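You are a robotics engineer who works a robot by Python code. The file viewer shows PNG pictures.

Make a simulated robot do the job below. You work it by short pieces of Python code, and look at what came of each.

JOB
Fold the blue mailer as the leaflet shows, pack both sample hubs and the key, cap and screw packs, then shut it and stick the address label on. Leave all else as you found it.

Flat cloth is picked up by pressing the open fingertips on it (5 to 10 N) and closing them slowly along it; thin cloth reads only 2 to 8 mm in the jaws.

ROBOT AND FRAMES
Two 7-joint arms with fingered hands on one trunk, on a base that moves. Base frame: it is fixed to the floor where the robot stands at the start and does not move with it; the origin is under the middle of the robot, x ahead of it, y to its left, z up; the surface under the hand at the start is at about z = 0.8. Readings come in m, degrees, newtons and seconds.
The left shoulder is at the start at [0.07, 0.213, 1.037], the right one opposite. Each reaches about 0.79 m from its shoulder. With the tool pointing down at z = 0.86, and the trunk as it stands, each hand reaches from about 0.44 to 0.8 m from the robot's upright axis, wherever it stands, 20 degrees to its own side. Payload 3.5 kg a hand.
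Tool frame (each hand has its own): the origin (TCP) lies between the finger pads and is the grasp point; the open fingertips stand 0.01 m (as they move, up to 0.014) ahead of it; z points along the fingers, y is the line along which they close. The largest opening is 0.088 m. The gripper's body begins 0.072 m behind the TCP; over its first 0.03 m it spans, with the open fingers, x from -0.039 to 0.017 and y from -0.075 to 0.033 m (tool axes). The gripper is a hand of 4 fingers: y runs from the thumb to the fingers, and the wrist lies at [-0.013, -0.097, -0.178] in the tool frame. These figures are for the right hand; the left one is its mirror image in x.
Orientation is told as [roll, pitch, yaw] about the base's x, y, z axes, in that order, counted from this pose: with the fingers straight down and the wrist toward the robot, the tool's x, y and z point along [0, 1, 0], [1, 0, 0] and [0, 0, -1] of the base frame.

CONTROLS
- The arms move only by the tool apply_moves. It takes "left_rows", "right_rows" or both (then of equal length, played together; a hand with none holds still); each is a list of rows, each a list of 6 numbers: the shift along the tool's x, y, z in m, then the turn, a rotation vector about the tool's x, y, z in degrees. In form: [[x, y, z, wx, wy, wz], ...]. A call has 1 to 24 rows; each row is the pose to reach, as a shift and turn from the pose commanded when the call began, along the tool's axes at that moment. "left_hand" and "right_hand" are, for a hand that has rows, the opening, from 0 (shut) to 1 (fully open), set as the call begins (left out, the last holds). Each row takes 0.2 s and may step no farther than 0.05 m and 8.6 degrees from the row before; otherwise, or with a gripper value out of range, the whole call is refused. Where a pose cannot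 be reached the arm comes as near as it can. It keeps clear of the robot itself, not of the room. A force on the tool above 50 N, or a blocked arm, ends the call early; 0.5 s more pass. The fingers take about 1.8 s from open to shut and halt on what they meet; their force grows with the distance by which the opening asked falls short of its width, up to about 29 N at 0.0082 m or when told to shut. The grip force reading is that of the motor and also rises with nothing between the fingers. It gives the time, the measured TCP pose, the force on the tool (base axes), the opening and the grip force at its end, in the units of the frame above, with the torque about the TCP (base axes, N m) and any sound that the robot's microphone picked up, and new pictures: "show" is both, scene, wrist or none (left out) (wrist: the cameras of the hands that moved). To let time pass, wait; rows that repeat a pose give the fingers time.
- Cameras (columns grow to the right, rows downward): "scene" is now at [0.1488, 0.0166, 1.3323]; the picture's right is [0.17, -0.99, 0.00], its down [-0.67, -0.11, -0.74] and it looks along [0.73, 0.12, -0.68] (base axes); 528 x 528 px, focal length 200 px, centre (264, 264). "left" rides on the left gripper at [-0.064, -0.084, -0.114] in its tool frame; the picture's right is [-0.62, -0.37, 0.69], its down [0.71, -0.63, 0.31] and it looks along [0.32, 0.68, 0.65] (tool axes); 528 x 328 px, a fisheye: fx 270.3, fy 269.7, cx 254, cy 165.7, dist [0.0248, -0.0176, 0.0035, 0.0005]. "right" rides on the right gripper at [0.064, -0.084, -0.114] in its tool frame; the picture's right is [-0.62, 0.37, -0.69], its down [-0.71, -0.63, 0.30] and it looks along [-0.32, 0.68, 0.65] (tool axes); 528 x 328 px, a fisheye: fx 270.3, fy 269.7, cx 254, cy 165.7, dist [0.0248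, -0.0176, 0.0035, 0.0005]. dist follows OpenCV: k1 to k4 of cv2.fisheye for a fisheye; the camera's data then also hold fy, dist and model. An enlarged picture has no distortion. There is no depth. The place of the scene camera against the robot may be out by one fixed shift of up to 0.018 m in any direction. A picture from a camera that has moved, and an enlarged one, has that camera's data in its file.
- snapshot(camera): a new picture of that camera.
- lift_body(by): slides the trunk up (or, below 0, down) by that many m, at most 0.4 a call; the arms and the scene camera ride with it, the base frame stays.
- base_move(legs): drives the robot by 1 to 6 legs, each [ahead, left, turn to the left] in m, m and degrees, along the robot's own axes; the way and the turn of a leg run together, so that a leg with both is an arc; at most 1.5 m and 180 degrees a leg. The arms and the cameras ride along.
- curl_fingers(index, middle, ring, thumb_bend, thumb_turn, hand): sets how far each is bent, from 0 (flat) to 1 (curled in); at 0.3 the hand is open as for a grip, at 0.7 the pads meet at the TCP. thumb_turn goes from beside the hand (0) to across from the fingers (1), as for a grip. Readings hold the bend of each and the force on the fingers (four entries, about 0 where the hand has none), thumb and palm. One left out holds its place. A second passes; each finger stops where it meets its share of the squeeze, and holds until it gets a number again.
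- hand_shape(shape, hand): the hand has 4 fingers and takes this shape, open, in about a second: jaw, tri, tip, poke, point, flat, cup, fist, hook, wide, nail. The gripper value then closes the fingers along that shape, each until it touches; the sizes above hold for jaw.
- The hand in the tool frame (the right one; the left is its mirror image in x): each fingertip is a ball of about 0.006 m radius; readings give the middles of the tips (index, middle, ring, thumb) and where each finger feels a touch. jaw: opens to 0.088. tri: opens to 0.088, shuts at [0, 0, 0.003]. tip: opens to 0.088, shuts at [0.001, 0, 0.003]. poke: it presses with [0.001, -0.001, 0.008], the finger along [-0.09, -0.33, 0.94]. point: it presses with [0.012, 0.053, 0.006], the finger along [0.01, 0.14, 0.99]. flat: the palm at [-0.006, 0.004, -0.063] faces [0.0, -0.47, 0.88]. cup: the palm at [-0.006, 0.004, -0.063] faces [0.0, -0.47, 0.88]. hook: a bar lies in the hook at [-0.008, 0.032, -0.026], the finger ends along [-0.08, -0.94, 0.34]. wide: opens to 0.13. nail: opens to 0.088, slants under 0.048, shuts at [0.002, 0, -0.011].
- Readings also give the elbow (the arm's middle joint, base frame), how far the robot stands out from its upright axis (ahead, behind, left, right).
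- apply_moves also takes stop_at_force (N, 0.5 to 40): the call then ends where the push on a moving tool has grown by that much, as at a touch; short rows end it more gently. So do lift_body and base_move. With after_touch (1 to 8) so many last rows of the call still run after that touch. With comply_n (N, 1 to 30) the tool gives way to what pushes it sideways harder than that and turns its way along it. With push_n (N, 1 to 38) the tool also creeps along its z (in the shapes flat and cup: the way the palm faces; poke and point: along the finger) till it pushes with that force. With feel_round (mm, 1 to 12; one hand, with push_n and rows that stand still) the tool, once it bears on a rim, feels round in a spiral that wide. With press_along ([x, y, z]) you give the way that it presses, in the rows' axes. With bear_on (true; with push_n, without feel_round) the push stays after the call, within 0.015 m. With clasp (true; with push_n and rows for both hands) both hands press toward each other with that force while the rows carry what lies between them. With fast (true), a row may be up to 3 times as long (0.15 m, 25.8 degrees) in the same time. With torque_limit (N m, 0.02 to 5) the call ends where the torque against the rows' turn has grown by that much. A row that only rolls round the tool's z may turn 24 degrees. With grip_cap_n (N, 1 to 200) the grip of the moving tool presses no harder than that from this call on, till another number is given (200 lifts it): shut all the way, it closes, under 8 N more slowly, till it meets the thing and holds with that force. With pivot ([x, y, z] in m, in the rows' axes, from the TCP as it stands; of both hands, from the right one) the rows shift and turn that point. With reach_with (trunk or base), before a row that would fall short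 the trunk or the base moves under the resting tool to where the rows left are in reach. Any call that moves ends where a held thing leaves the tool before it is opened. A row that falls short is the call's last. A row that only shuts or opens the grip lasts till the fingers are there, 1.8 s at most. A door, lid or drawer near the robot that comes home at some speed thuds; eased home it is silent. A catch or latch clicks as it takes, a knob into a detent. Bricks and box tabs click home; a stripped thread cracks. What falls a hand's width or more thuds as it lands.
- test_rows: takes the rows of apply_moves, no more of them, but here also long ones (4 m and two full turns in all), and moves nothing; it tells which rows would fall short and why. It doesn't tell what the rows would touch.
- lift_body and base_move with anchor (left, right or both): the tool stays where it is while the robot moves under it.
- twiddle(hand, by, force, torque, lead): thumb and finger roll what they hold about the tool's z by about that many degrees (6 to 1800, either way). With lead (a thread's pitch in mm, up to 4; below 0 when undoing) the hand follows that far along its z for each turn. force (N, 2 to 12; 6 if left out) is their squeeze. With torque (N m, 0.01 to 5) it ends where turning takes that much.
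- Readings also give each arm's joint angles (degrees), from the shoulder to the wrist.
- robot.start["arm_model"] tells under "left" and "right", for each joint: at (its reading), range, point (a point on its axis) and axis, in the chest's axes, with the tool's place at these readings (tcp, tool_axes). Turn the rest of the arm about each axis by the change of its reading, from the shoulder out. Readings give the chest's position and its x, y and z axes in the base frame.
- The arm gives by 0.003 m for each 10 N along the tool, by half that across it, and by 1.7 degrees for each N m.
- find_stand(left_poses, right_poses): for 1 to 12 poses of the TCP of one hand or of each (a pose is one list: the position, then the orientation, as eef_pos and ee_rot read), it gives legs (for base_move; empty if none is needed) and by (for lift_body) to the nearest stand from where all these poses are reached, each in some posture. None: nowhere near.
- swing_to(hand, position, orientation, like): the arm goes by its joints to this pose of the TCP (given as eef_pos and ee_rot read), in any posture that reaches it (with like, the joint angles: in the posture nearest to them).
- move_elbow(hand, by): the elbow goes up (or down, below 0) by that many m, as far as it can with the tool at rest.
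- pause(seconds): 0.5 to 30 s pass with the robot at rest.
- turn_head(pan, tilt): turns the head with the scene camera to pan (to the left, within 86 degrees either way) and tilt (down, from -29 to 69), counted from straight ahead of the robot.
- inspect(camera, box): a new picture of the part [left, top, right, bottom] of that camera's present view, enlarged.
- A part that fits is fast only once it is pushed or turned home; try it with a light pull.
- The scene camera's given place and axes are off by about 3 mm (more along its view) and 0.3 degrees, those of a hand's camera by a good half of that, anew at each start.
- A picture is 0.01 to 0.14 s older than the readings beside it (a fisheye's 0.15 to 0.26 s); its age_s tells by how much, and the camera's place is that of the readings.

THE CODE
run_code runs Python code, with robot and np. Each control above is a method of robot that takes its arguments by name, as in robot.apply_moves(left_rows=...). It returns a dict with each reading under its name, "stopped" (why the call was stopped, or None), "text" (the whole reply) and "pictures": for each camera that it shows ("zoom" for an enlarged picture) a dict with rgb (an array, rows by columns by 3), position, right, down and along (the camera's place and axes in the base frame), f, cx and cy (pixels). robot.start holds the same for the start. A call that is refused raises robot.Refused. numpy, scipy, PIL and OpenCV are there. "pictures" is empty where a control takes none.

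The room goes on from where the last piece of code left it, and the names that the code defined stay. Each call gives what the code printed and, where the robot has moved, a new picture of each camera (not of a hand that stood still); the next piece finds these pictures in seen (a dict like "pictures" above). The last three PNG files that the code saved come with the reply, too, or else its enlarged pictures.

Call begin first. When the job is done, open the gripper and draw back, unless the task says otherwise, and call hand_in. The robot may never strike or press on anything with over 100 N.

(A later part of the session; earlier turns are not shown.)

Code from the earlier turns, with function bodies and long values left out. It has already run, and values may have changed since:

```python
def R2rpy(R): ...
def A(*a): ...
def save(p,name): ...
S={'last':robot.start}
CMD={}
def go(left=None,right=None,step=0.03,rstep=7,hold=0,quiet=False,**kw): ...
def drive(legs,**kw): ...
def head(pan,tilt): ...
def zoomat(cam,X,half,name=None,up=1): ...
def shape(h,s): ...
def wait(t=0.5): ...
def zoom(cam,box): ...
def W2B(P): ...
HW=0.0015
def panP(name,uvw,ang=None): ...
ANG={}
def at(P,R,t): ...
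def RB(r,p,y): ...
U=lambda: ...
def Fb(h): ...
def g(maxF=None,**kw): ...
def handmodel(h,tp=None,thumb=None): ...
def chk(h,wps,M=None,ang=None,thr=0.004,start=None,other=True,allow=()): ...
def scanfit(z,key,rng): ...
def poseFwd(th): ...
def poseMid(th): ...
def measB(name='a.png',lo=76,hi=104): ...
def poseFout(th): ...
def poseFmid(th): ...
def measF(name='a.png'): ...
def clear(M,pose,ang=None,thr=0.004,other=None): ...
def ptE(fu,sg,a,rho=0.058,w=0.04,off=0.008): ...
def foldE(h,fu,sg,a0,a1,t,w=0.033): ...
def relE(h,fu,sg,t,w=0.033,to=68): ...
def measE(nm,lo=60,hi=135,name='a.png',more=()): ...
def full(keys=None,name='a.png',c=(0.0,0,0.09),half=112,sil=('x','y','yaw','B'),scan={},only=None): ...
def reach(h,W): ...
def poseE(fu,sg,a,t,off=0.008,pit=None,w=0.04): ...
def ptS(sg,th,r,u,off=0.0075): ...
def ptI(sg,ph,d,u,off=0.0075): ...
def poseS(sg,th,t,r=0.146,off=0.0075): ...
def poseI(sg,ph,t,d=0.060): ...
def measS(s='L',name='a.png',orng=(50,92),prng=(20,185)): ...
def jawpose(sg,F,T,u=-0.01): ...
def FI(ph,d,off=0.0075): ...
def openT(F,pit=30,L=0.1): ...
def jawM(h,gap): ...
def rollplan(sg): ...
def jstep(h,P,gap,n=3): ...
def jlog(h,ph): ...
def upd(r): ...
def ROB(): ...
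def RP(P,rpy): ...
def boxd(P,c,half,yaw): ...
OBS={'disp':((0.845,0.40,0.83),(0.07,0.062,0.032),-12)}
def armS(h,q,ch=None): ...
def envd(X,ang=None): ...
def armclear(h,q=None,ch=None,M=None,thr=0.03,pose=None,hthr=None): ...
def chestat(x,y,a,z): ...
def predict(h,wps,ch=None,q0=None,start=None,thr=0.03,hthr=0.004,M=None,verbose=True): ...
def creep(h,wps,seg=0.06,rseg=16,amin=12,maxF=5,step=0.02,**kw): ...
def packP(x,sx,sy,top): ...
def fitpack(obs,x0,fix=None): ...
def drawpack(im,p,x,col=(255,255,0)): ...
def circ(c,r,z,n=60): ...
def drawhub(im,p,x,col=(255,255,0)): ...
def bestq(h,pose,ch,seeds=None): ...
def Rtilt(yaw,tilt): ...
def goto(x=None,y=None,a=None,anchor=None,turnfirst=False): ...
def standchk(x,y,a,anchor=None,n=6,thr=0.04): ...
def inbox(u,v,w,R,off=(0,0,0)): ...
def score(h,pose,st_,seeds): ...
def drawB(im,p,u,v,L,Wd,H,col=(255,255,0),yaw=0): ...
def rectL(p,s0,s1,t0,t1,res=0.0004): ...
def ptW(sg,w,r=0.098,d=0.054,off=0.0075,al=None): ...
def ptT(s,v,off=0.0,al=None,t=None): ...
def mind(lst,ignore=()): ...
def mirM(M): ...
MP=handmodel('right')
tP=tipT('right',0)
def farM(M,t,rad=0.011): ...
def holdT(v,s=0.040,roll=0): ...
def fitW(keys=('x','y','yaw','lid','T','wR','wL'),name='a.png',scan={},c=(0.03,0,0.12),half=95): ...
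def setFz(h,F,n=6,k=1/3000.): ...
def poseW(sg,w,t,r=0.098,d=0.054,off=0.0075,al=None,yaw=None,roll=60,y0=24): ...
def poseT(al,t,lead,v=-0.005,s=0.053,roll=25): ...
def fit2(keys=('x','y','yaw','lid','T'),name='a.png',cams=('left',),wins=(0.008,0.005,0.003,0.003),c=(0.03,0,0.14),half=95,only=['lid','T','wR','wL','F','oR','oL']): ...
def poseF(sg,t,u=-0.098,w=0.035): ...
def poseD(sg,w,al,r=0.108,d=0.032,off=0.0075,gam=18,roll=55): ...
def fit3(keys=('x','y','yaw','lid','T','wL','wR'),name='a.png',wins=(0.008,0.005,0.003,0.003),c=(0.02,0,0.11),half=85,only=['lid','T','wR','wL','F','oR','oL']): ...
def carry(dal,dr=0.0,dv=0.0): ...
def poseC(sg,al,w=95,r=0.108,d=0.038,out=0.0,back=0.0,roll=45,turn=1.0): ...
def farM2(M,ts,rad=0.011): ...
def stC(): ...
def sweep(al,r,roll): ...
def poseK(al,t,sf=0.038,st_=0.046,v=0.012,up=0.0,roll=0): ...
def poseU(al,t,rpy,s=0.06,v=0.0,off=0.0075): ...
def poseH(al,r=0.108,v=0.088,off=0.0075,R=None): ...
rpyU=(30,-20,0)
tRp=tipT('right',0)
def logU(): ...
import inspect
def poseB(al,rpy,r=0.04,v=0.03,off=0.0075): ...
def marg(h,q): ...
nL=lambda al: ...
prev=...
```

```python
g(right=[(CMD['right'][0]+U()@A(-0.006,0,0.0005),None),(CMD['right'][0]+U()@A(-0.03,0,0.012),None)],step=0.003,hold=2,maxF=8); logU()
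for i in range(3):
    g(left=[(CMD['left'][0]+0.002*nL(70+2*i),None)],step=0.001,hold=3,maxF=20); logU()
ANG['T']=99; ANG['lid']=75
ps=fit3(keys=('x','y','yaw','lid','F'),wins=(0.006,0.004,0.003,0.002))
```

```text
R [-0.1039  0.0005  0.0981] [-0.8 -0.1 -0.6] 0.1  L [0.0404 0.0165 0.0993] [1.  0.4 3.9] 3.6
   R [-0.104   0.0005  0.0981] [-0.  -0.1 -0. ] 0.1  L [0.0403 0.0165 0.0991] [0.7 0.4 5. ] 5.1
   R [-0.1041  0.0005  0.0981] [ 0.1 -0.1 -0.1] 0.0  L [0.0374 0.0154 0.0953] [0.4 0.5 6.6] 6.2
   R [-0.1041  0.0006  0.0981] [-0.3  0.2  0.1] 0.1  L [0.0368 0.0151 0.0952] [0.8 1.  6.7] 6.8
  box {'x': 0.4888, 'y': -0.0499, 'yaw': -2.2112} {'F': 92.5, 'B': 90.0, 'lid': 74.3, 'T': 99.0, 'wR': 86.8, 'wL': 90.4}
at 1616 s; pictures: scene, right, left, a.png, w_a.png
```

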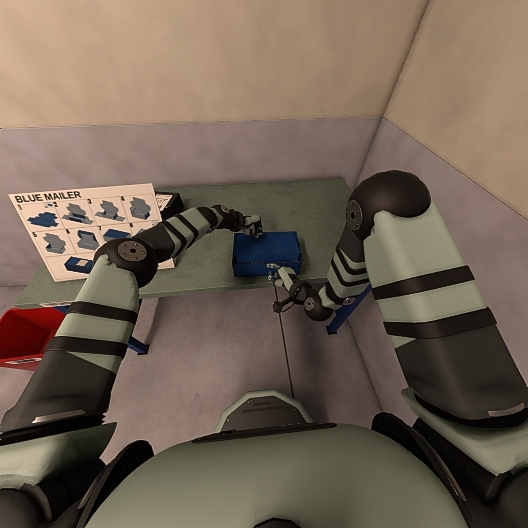

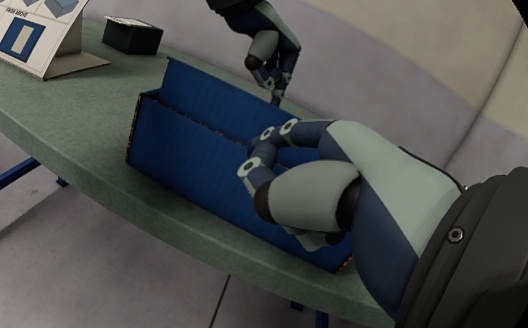

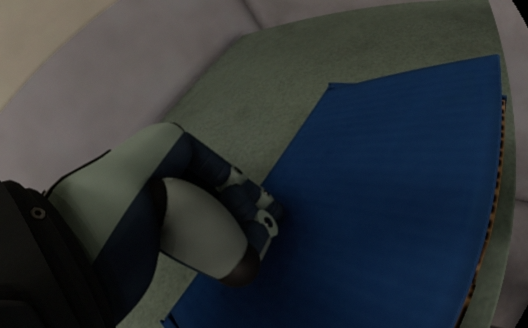

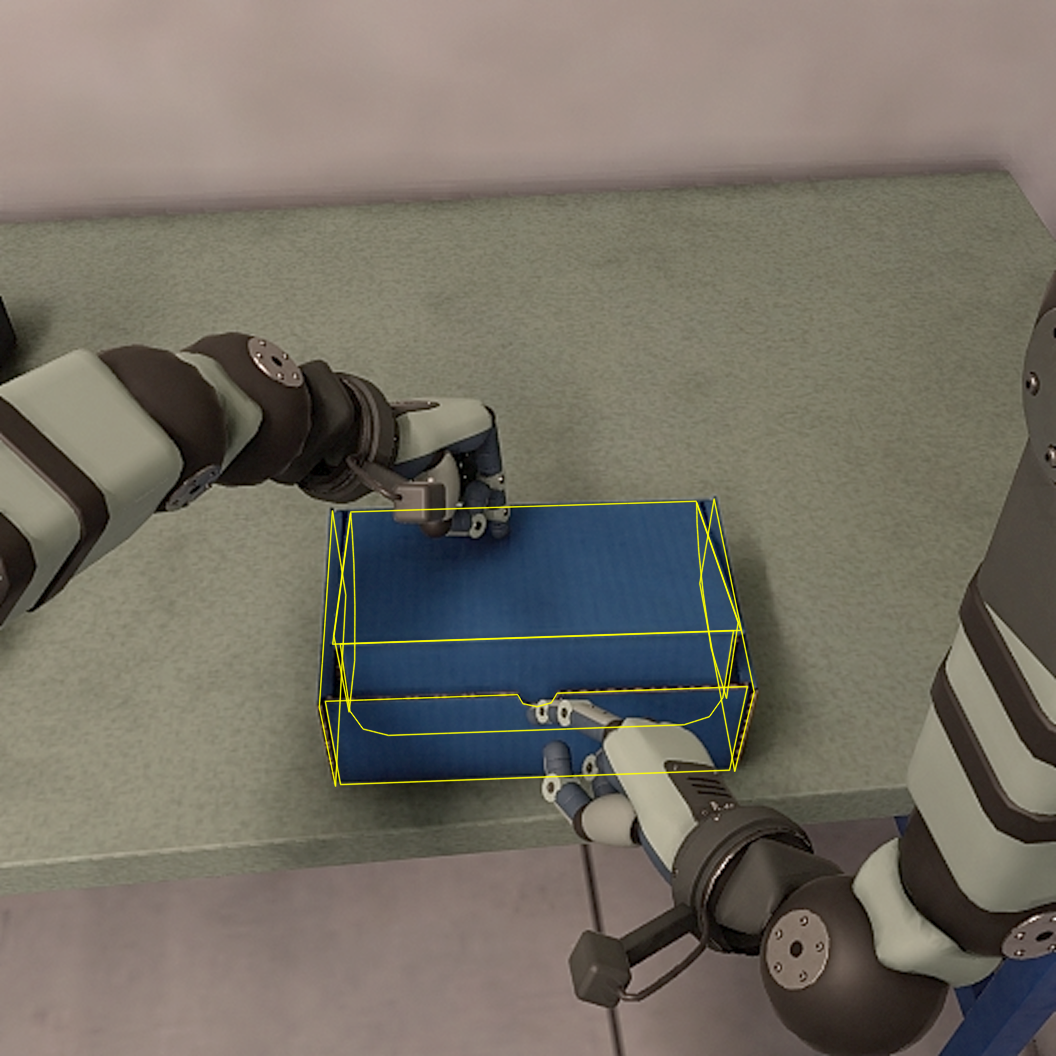

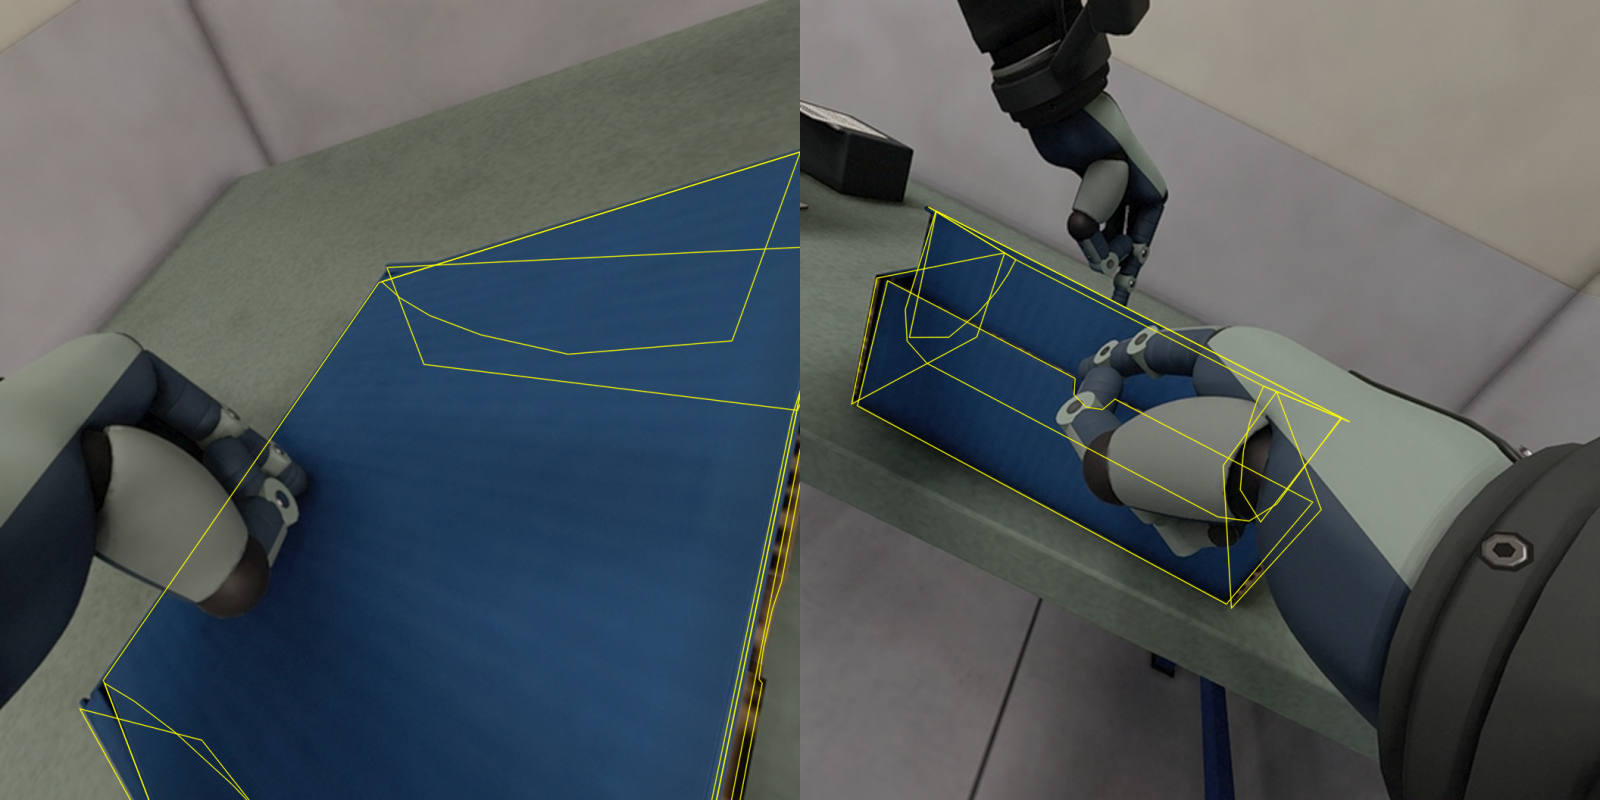

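```python
g(right=[(CMD['right'][0]+U()@A(-0.01,-0.01,0.075),None)],step=0.015,maxF=4)
shape('right','poke')
def poseR(al,rpy=(10,-5,15),r=0.128,v=-0.015,off=0.0075): return at(panP('lid',(0.154+r,v,HW-off),dict(ANG,lid=al)),RB(*rpy),tP)
P=poseR(74.3); W=[(P[0]+A(-0.02,0,0.045),P[1]),(P[0]+A(0,0,0.008),P[1])]
print(chk('right',W,thr=0.006)); print(predict('right',W+[poseR(90)],M=MP)); print(reach('right',W+[poseR(90)])); logU()
```

```text
{}
pred right {'hand-box': (-8, 1.0)} ikerr 0.0000 q [128 -16  -5  98 -20  14   8]
({'hand-box': (-8, 1.0)}, array([127.7841, -16.0512,  -4.501 ,  97.6   , -20.0772,  14.0356,   8.4689]), np.float64(1.0523291027655619e-05))
True
   R [-0.1589 -0.0155  0.1489] [-0.7  0.3  0.4] 0.0  L [0.0393 0.0146 0.095 ] [1.7 1.1 6. ] 6.7
at 1620 s; pictures: scene, right
```

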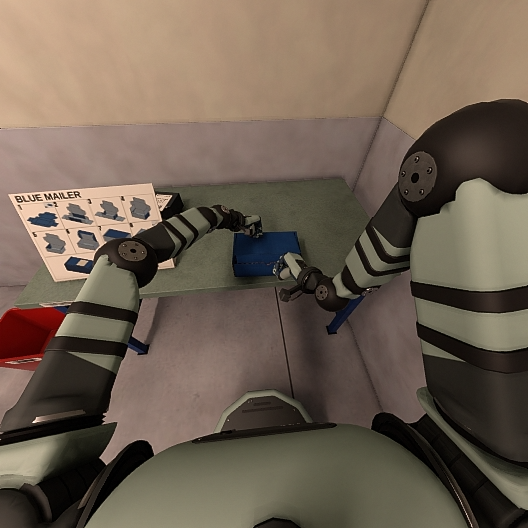

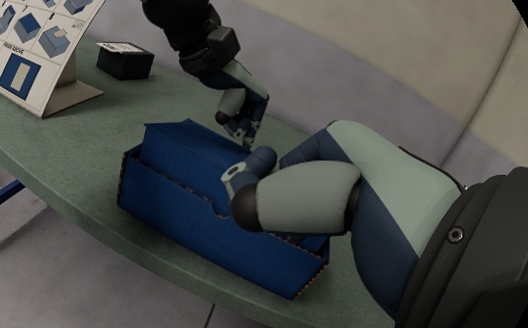

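```python
g(right=W[:1],step=0.02,rstep=5,maxF=4); g(right=W[1:],step=0.01,hold=1,maxF=4); logU()
for al in (78,82,86):
    r=go(right=[poseR(al)],step=0.003,stop_at_force=8,quiet=True); g(right=[CMD['right']],hold=3); logU()
    if r['stopped']: break
ANG['T']=93; ANG['lid']=al
ps=fit3(keys=('x','y','yaw','lid','F'),wins=(0.004,0.003,0.002),c=(0,0,0.07))
```

```text
R [-0.0473 -0.0154  0.1296] [ 0.5 -0.2  0.1] 0.1  L [0.0412 0.015  0.0939] [1.4 0.4 5.4] 5.7
   R [-0.0478 -0.0147  0.1135] [ 0.2 -0.1  0.3] 0.3  L [0.0407 0.0153 0.0935] [1.7 0.3 4.8] 4.9
   R [-0.0496 -0.0143  0.1061] [0.8 0.7 1.5] 2.0  L [0.0407 0.0142 0.0911] [-0.2 -0.3  1.2] 1.0
   R [-0.0502 -0.0143  0.0976] [ 0.3 -0.4  2.7] 1.3  L [0.0384 0.0149 0.0908] [ 0.1 -0.1  0.1] 0.0
  box {'x': 0.4899, 'y': -0.0499, 'yaw': -2.2624} {'F': 91.3, 'B': 90.0, 'lid': 85.0, 'T': 93.0, 'wR': 86.8, 'wL': 90.4}
at 1631 s; pictures: scene, right, left, a.png, w_a.png
```

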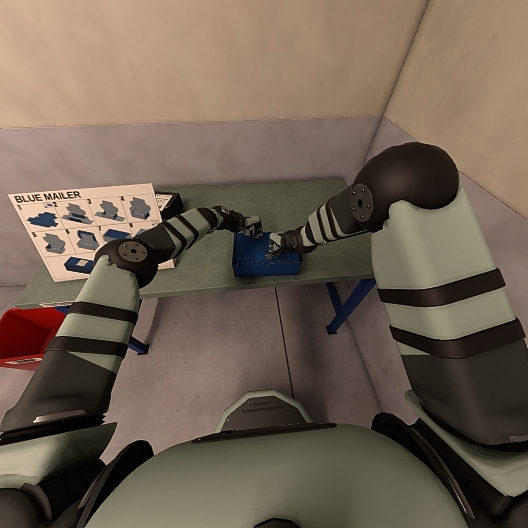

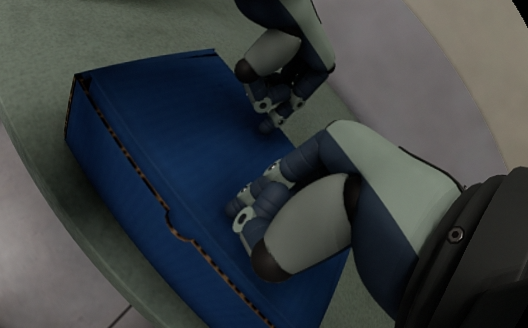

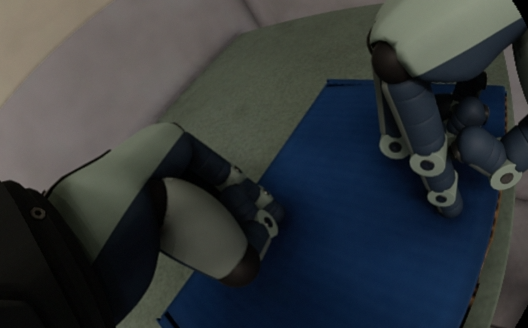

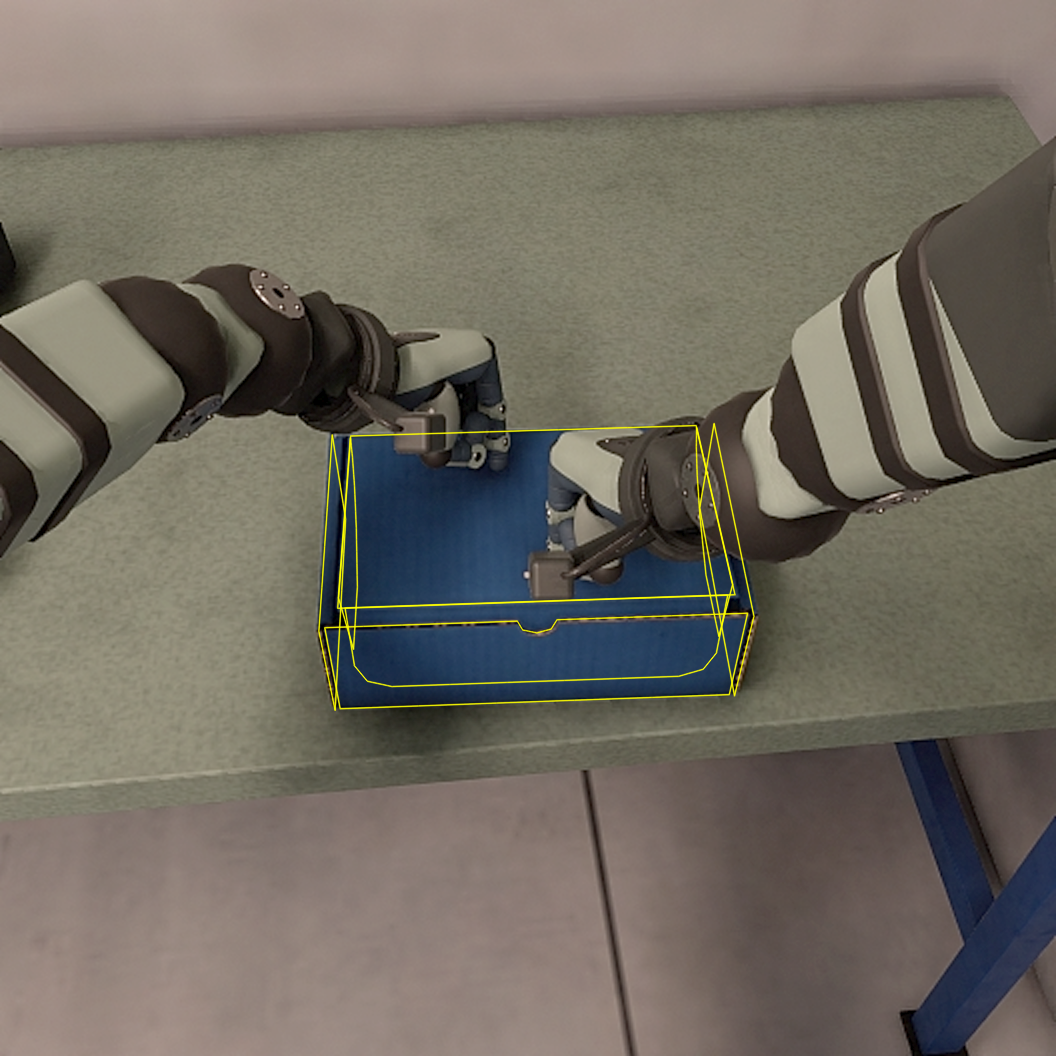

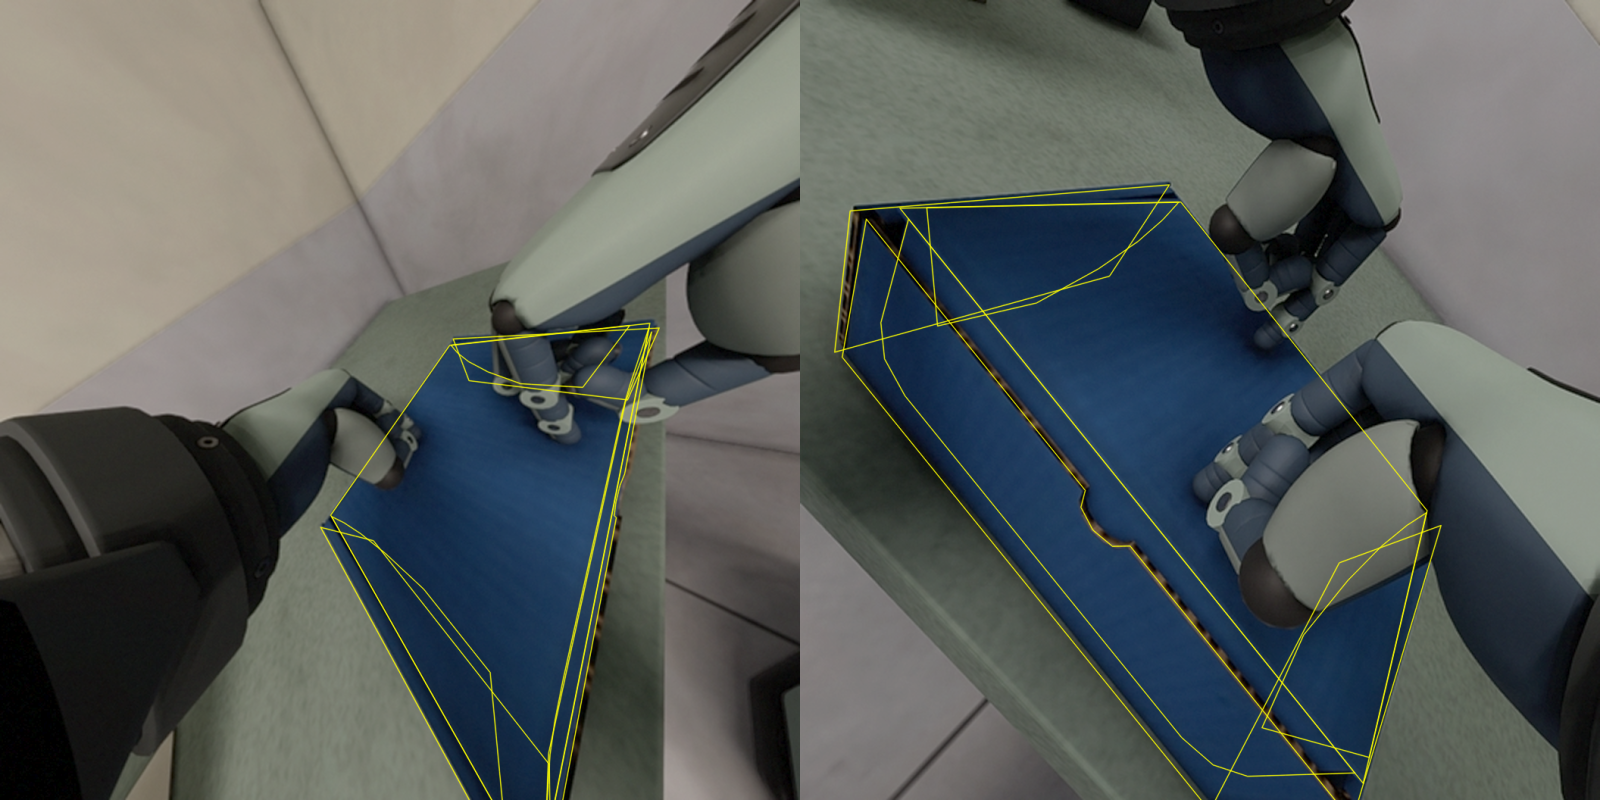

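```python
g(left=[(CMD['left'][0]+A(0,0,0.02),None),(CMD['left'][0]+A(-0.01,0.05,0.06),None)],step=0.015,maxF=6)
for al in (88,89.5,91,92,93):
    r=go(right=[poseR(al)],step=0.0015,stop_at_force=7,quiet=True); g(right=[CMD['right']],hold=3); logU(); print([l for l in r['text'].split('\n') if 'sound' in l.lower() or 'click' in l.lower()])
    if r['stopped'] or Fb('right')[2]>7: break
wait(5); logU()
ANG['T']=90; ANG['lid']=90
ps=fit3(keys=('x','y','yaw','lid','F'),wins=(0.004,0.003,0.002),c=(0,0,0.07))
```

```text
R [-0.0522 -0.0152  0.0916] [ 0.9 -0.2  1.9] 3.0  L [0.0244 0.0648 0.1509] [ 0.2  0.  -0.1] 0.0
[]
   R [-0.0524 -0.0148  0.0884] [-0.2 -0.3  2. ] 2.2  L [0.0244 0.0649 0.151 ] [-0.  -0.1  0.1] 0.0
[]
   R [-0.0524 -0.0149  0.0853] [0.3 0.  1.6] 1.5  L [0.0244 0.0648 0.1509] [-0.2 -0.1 -0.1] 0.1
[]
   R [-0.0556 -0.0147  0.0831] [ 0.2 -0.2  0.4] 0.0  L [0.0245 0.0649 0.1509] [-0.2 -0.2 -0.2] 0.0
[]
   R [-0.0518 -0.0161  0.0829] [-0.7  0.1  3. ] 3.9  L [0.0239 0.0647 0.1511] [ 0.1 -0.3  0.1] 0.1
[]
   R [-0.0495 -0.015   0.082 ] [-1.5 -0.1  3.7] 3.6  L [0.0241 0.0647 0.1508] [-0.   0.1 -0. ] 0.0
  box {'x': 0.4904, 'y': -0.0492, 'yaw': -2.3316} {'F': 91.1, 'B': 90.0, 'lid': 91.2, 'T': 90.0, 'wR': 86.8, 'wL': 90.4}
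at 1648 s; pictures: scene, right, left, a.png, w_a.png
```

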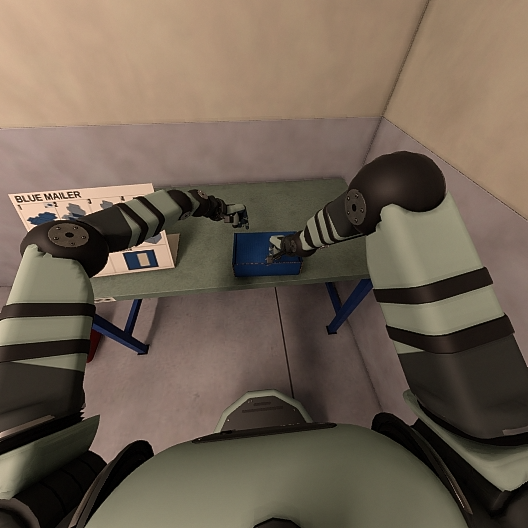

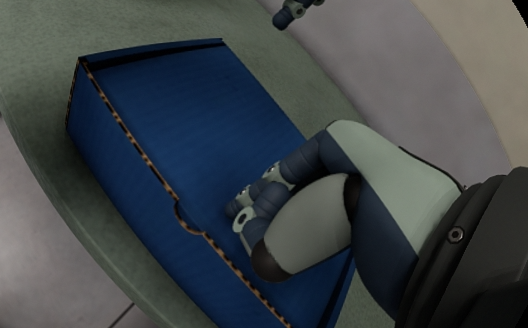

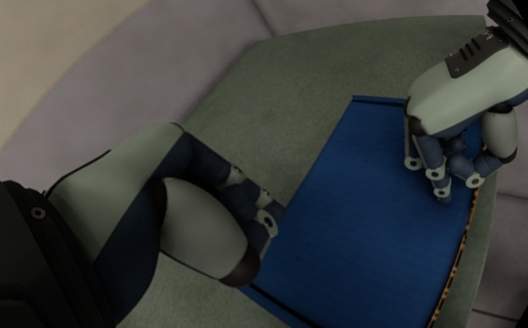

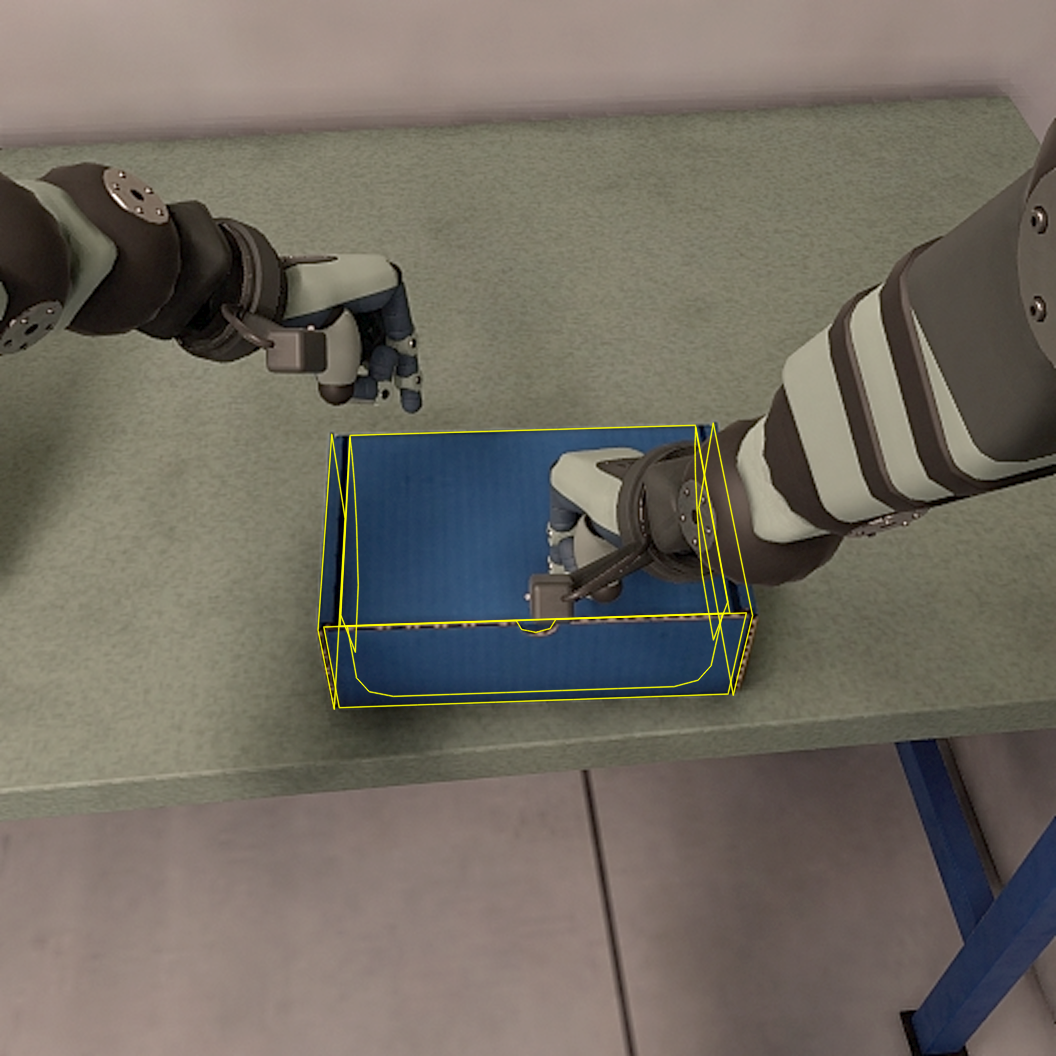

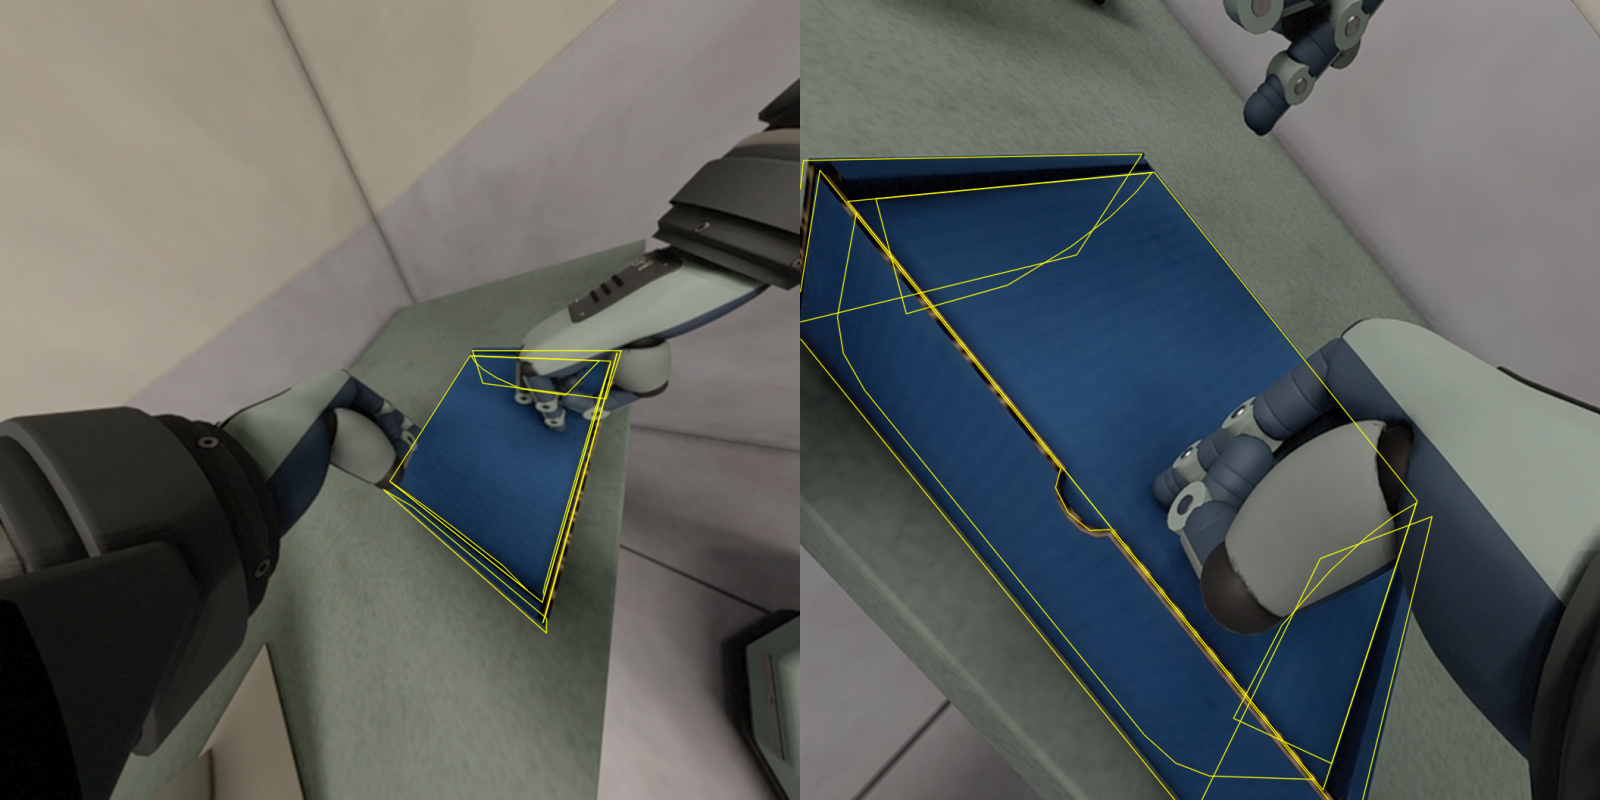

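```python
g(right=[(CMD['right'][0]+A(0,0,0.012),None)],step=0.002,hold=2); logU()
g(right=[(CMD['right'][0]+A(-0.02,-0.04,0.06),None)],step=0.015,hold=2)
wait(8)
ps=fit3(keys=('x','y','yaw','lid','F'),wins=(0.004,0.003,0.002),c=(0,0,0.07))
save(ps[0],'b.png')
```

```text
R [-0.0519 -0.0156  0.0924] [-0.7 -0.7  0.4] 0.1  L [0.0239 0.0642 0.1509] [-0.2 -0.5  0.3] 0.1
  box {'x': 0.4914, 'y': -0.0496, 'yaw': -2.3987} {'F': 90.6, 'B': 90.0, 'lid': 91.4, 'T': 90.0, 'wR': 86.8, 'wL': 90.4}
at 1659 s; pictures: scene, right, a.png, w_a.png, b.png
```

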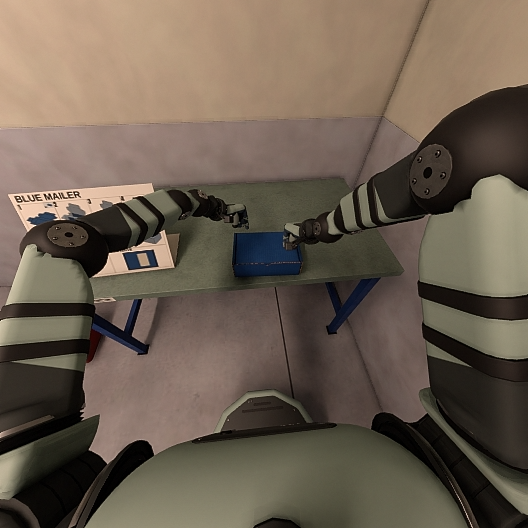

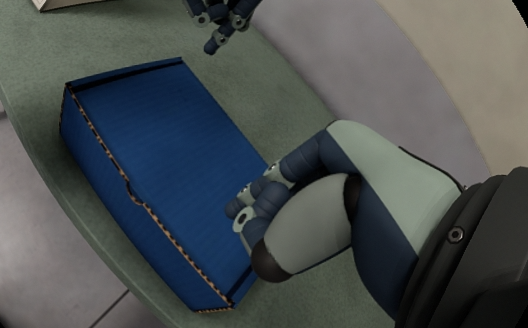

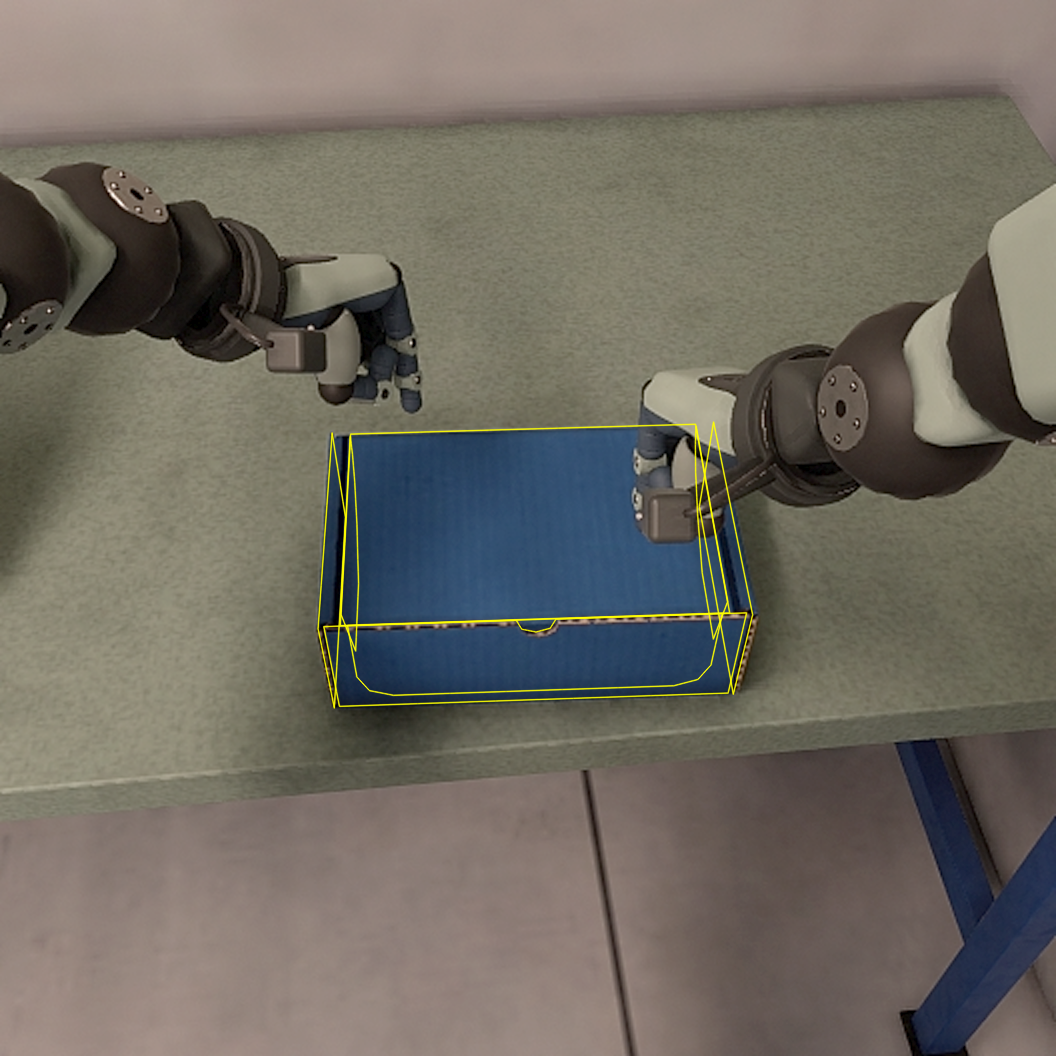

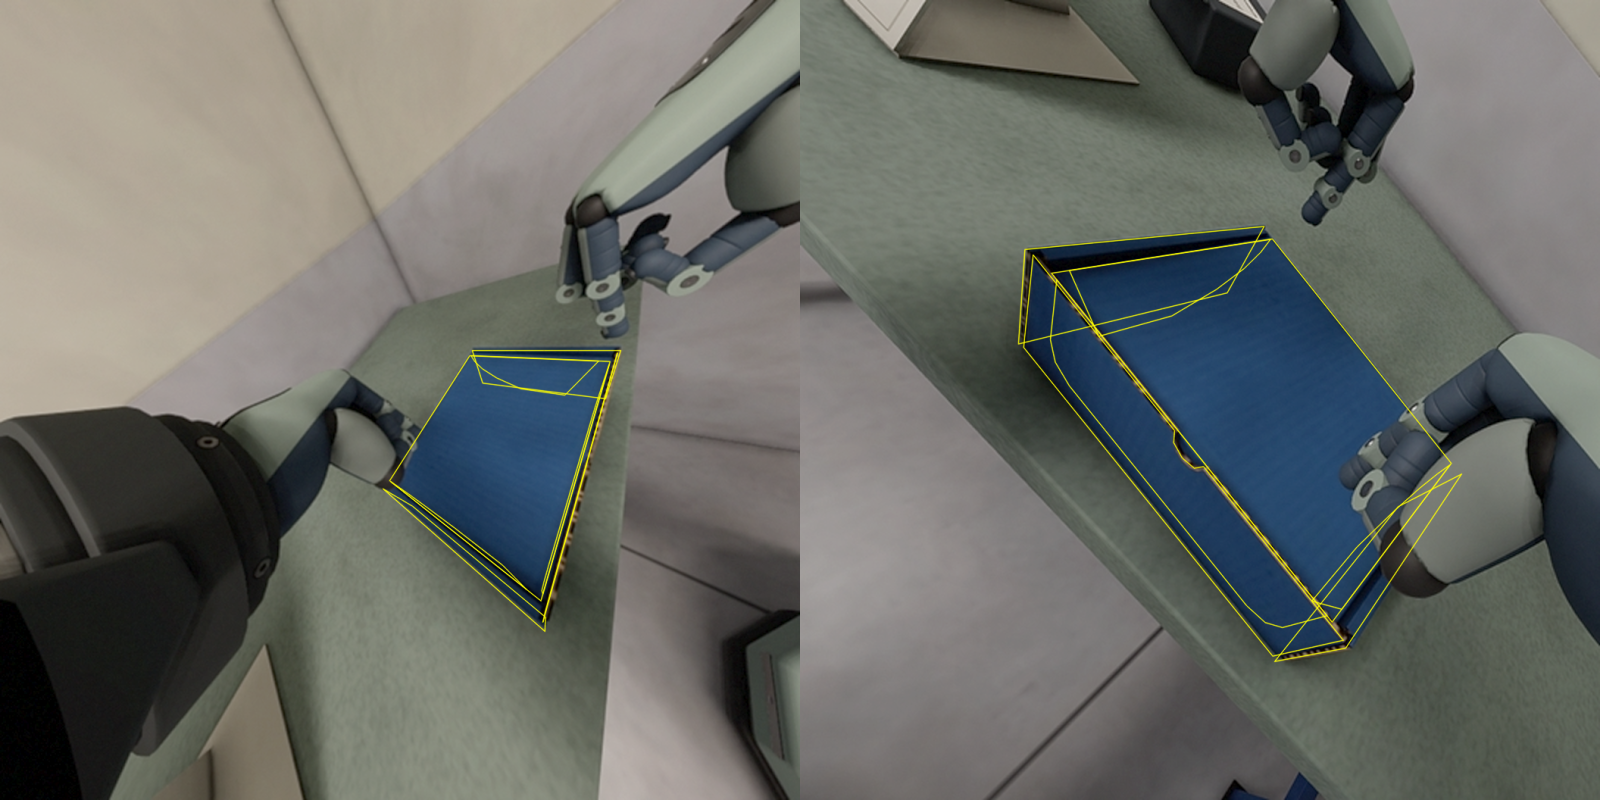

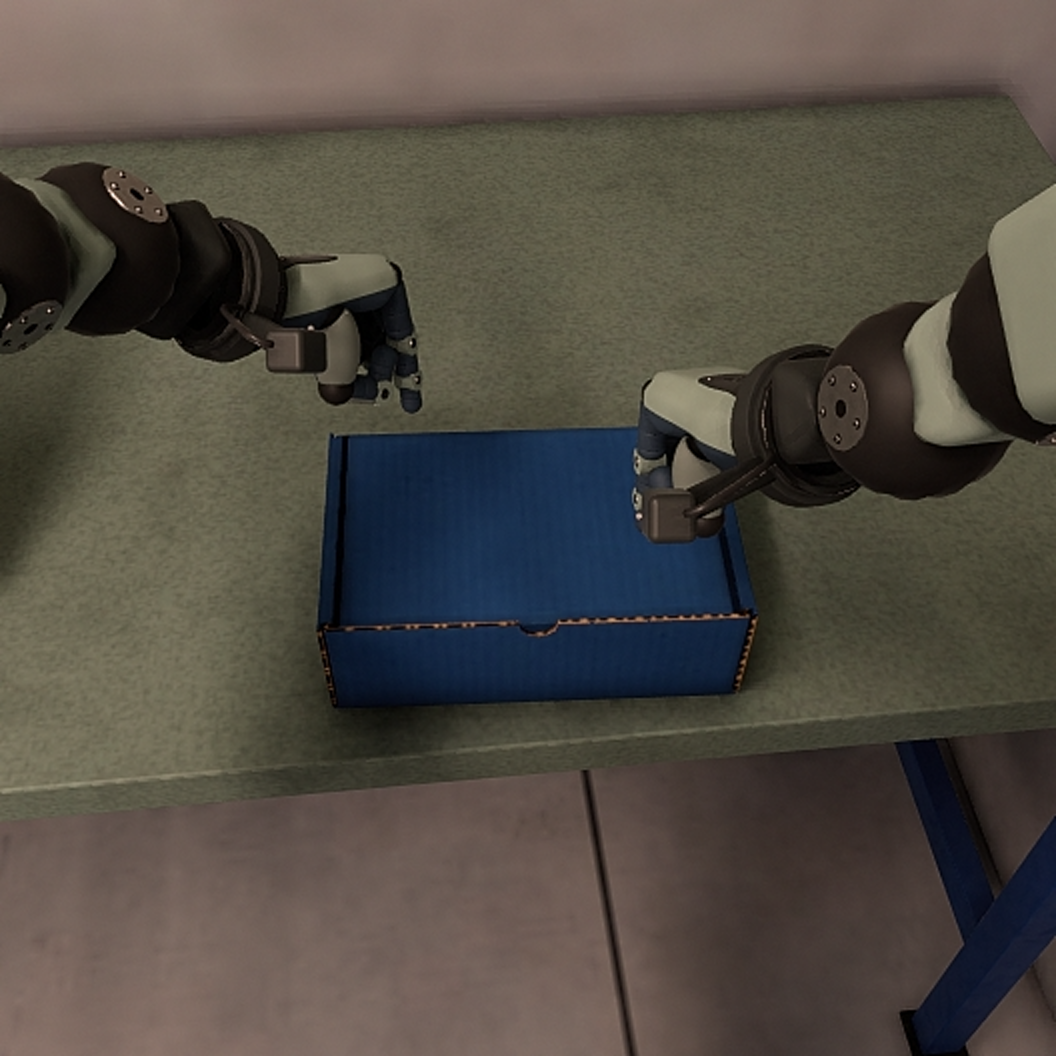

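```python
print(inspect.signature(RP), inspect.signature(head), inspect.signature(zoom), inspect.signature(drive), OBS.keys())
Pk=RP([0.42,0.12,1.02],[0,10,-55]); print(Pk[0],R2rpy(Pk[1]))
W=[(CMD['left'][0]+A(-0.06,0.0,0.05),None),Pk]
print(predict('left',W)); print(reach('left',W))
```

```text
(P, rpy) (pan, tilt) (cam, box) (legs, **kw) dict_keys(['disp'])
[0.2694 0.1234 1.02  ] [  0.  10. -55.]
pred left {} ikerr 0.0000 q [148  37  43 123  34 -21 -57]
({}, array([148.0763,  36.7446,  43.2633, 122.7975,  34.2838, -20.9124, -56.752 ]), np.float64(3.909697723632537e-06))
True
at 1659 s; pictures: scene
```

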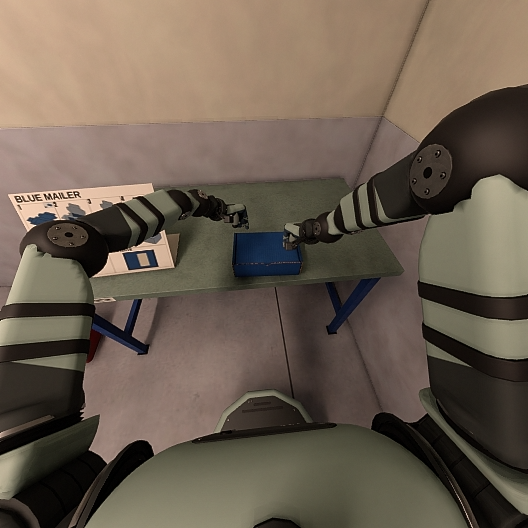

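```python
g(left=W,step=0.03,maxF=5)
head(25,35)
z=zoomat('scene',A(0.52,0.50,0.92),70,up=2); save(z,'a.png')
z=zoomat('scene',A(0.82,0.39,0.86),30,up=1); save(z,'b.png')
```

```text
at 1664 s; pictures: scene, left, a.png, b.png
```

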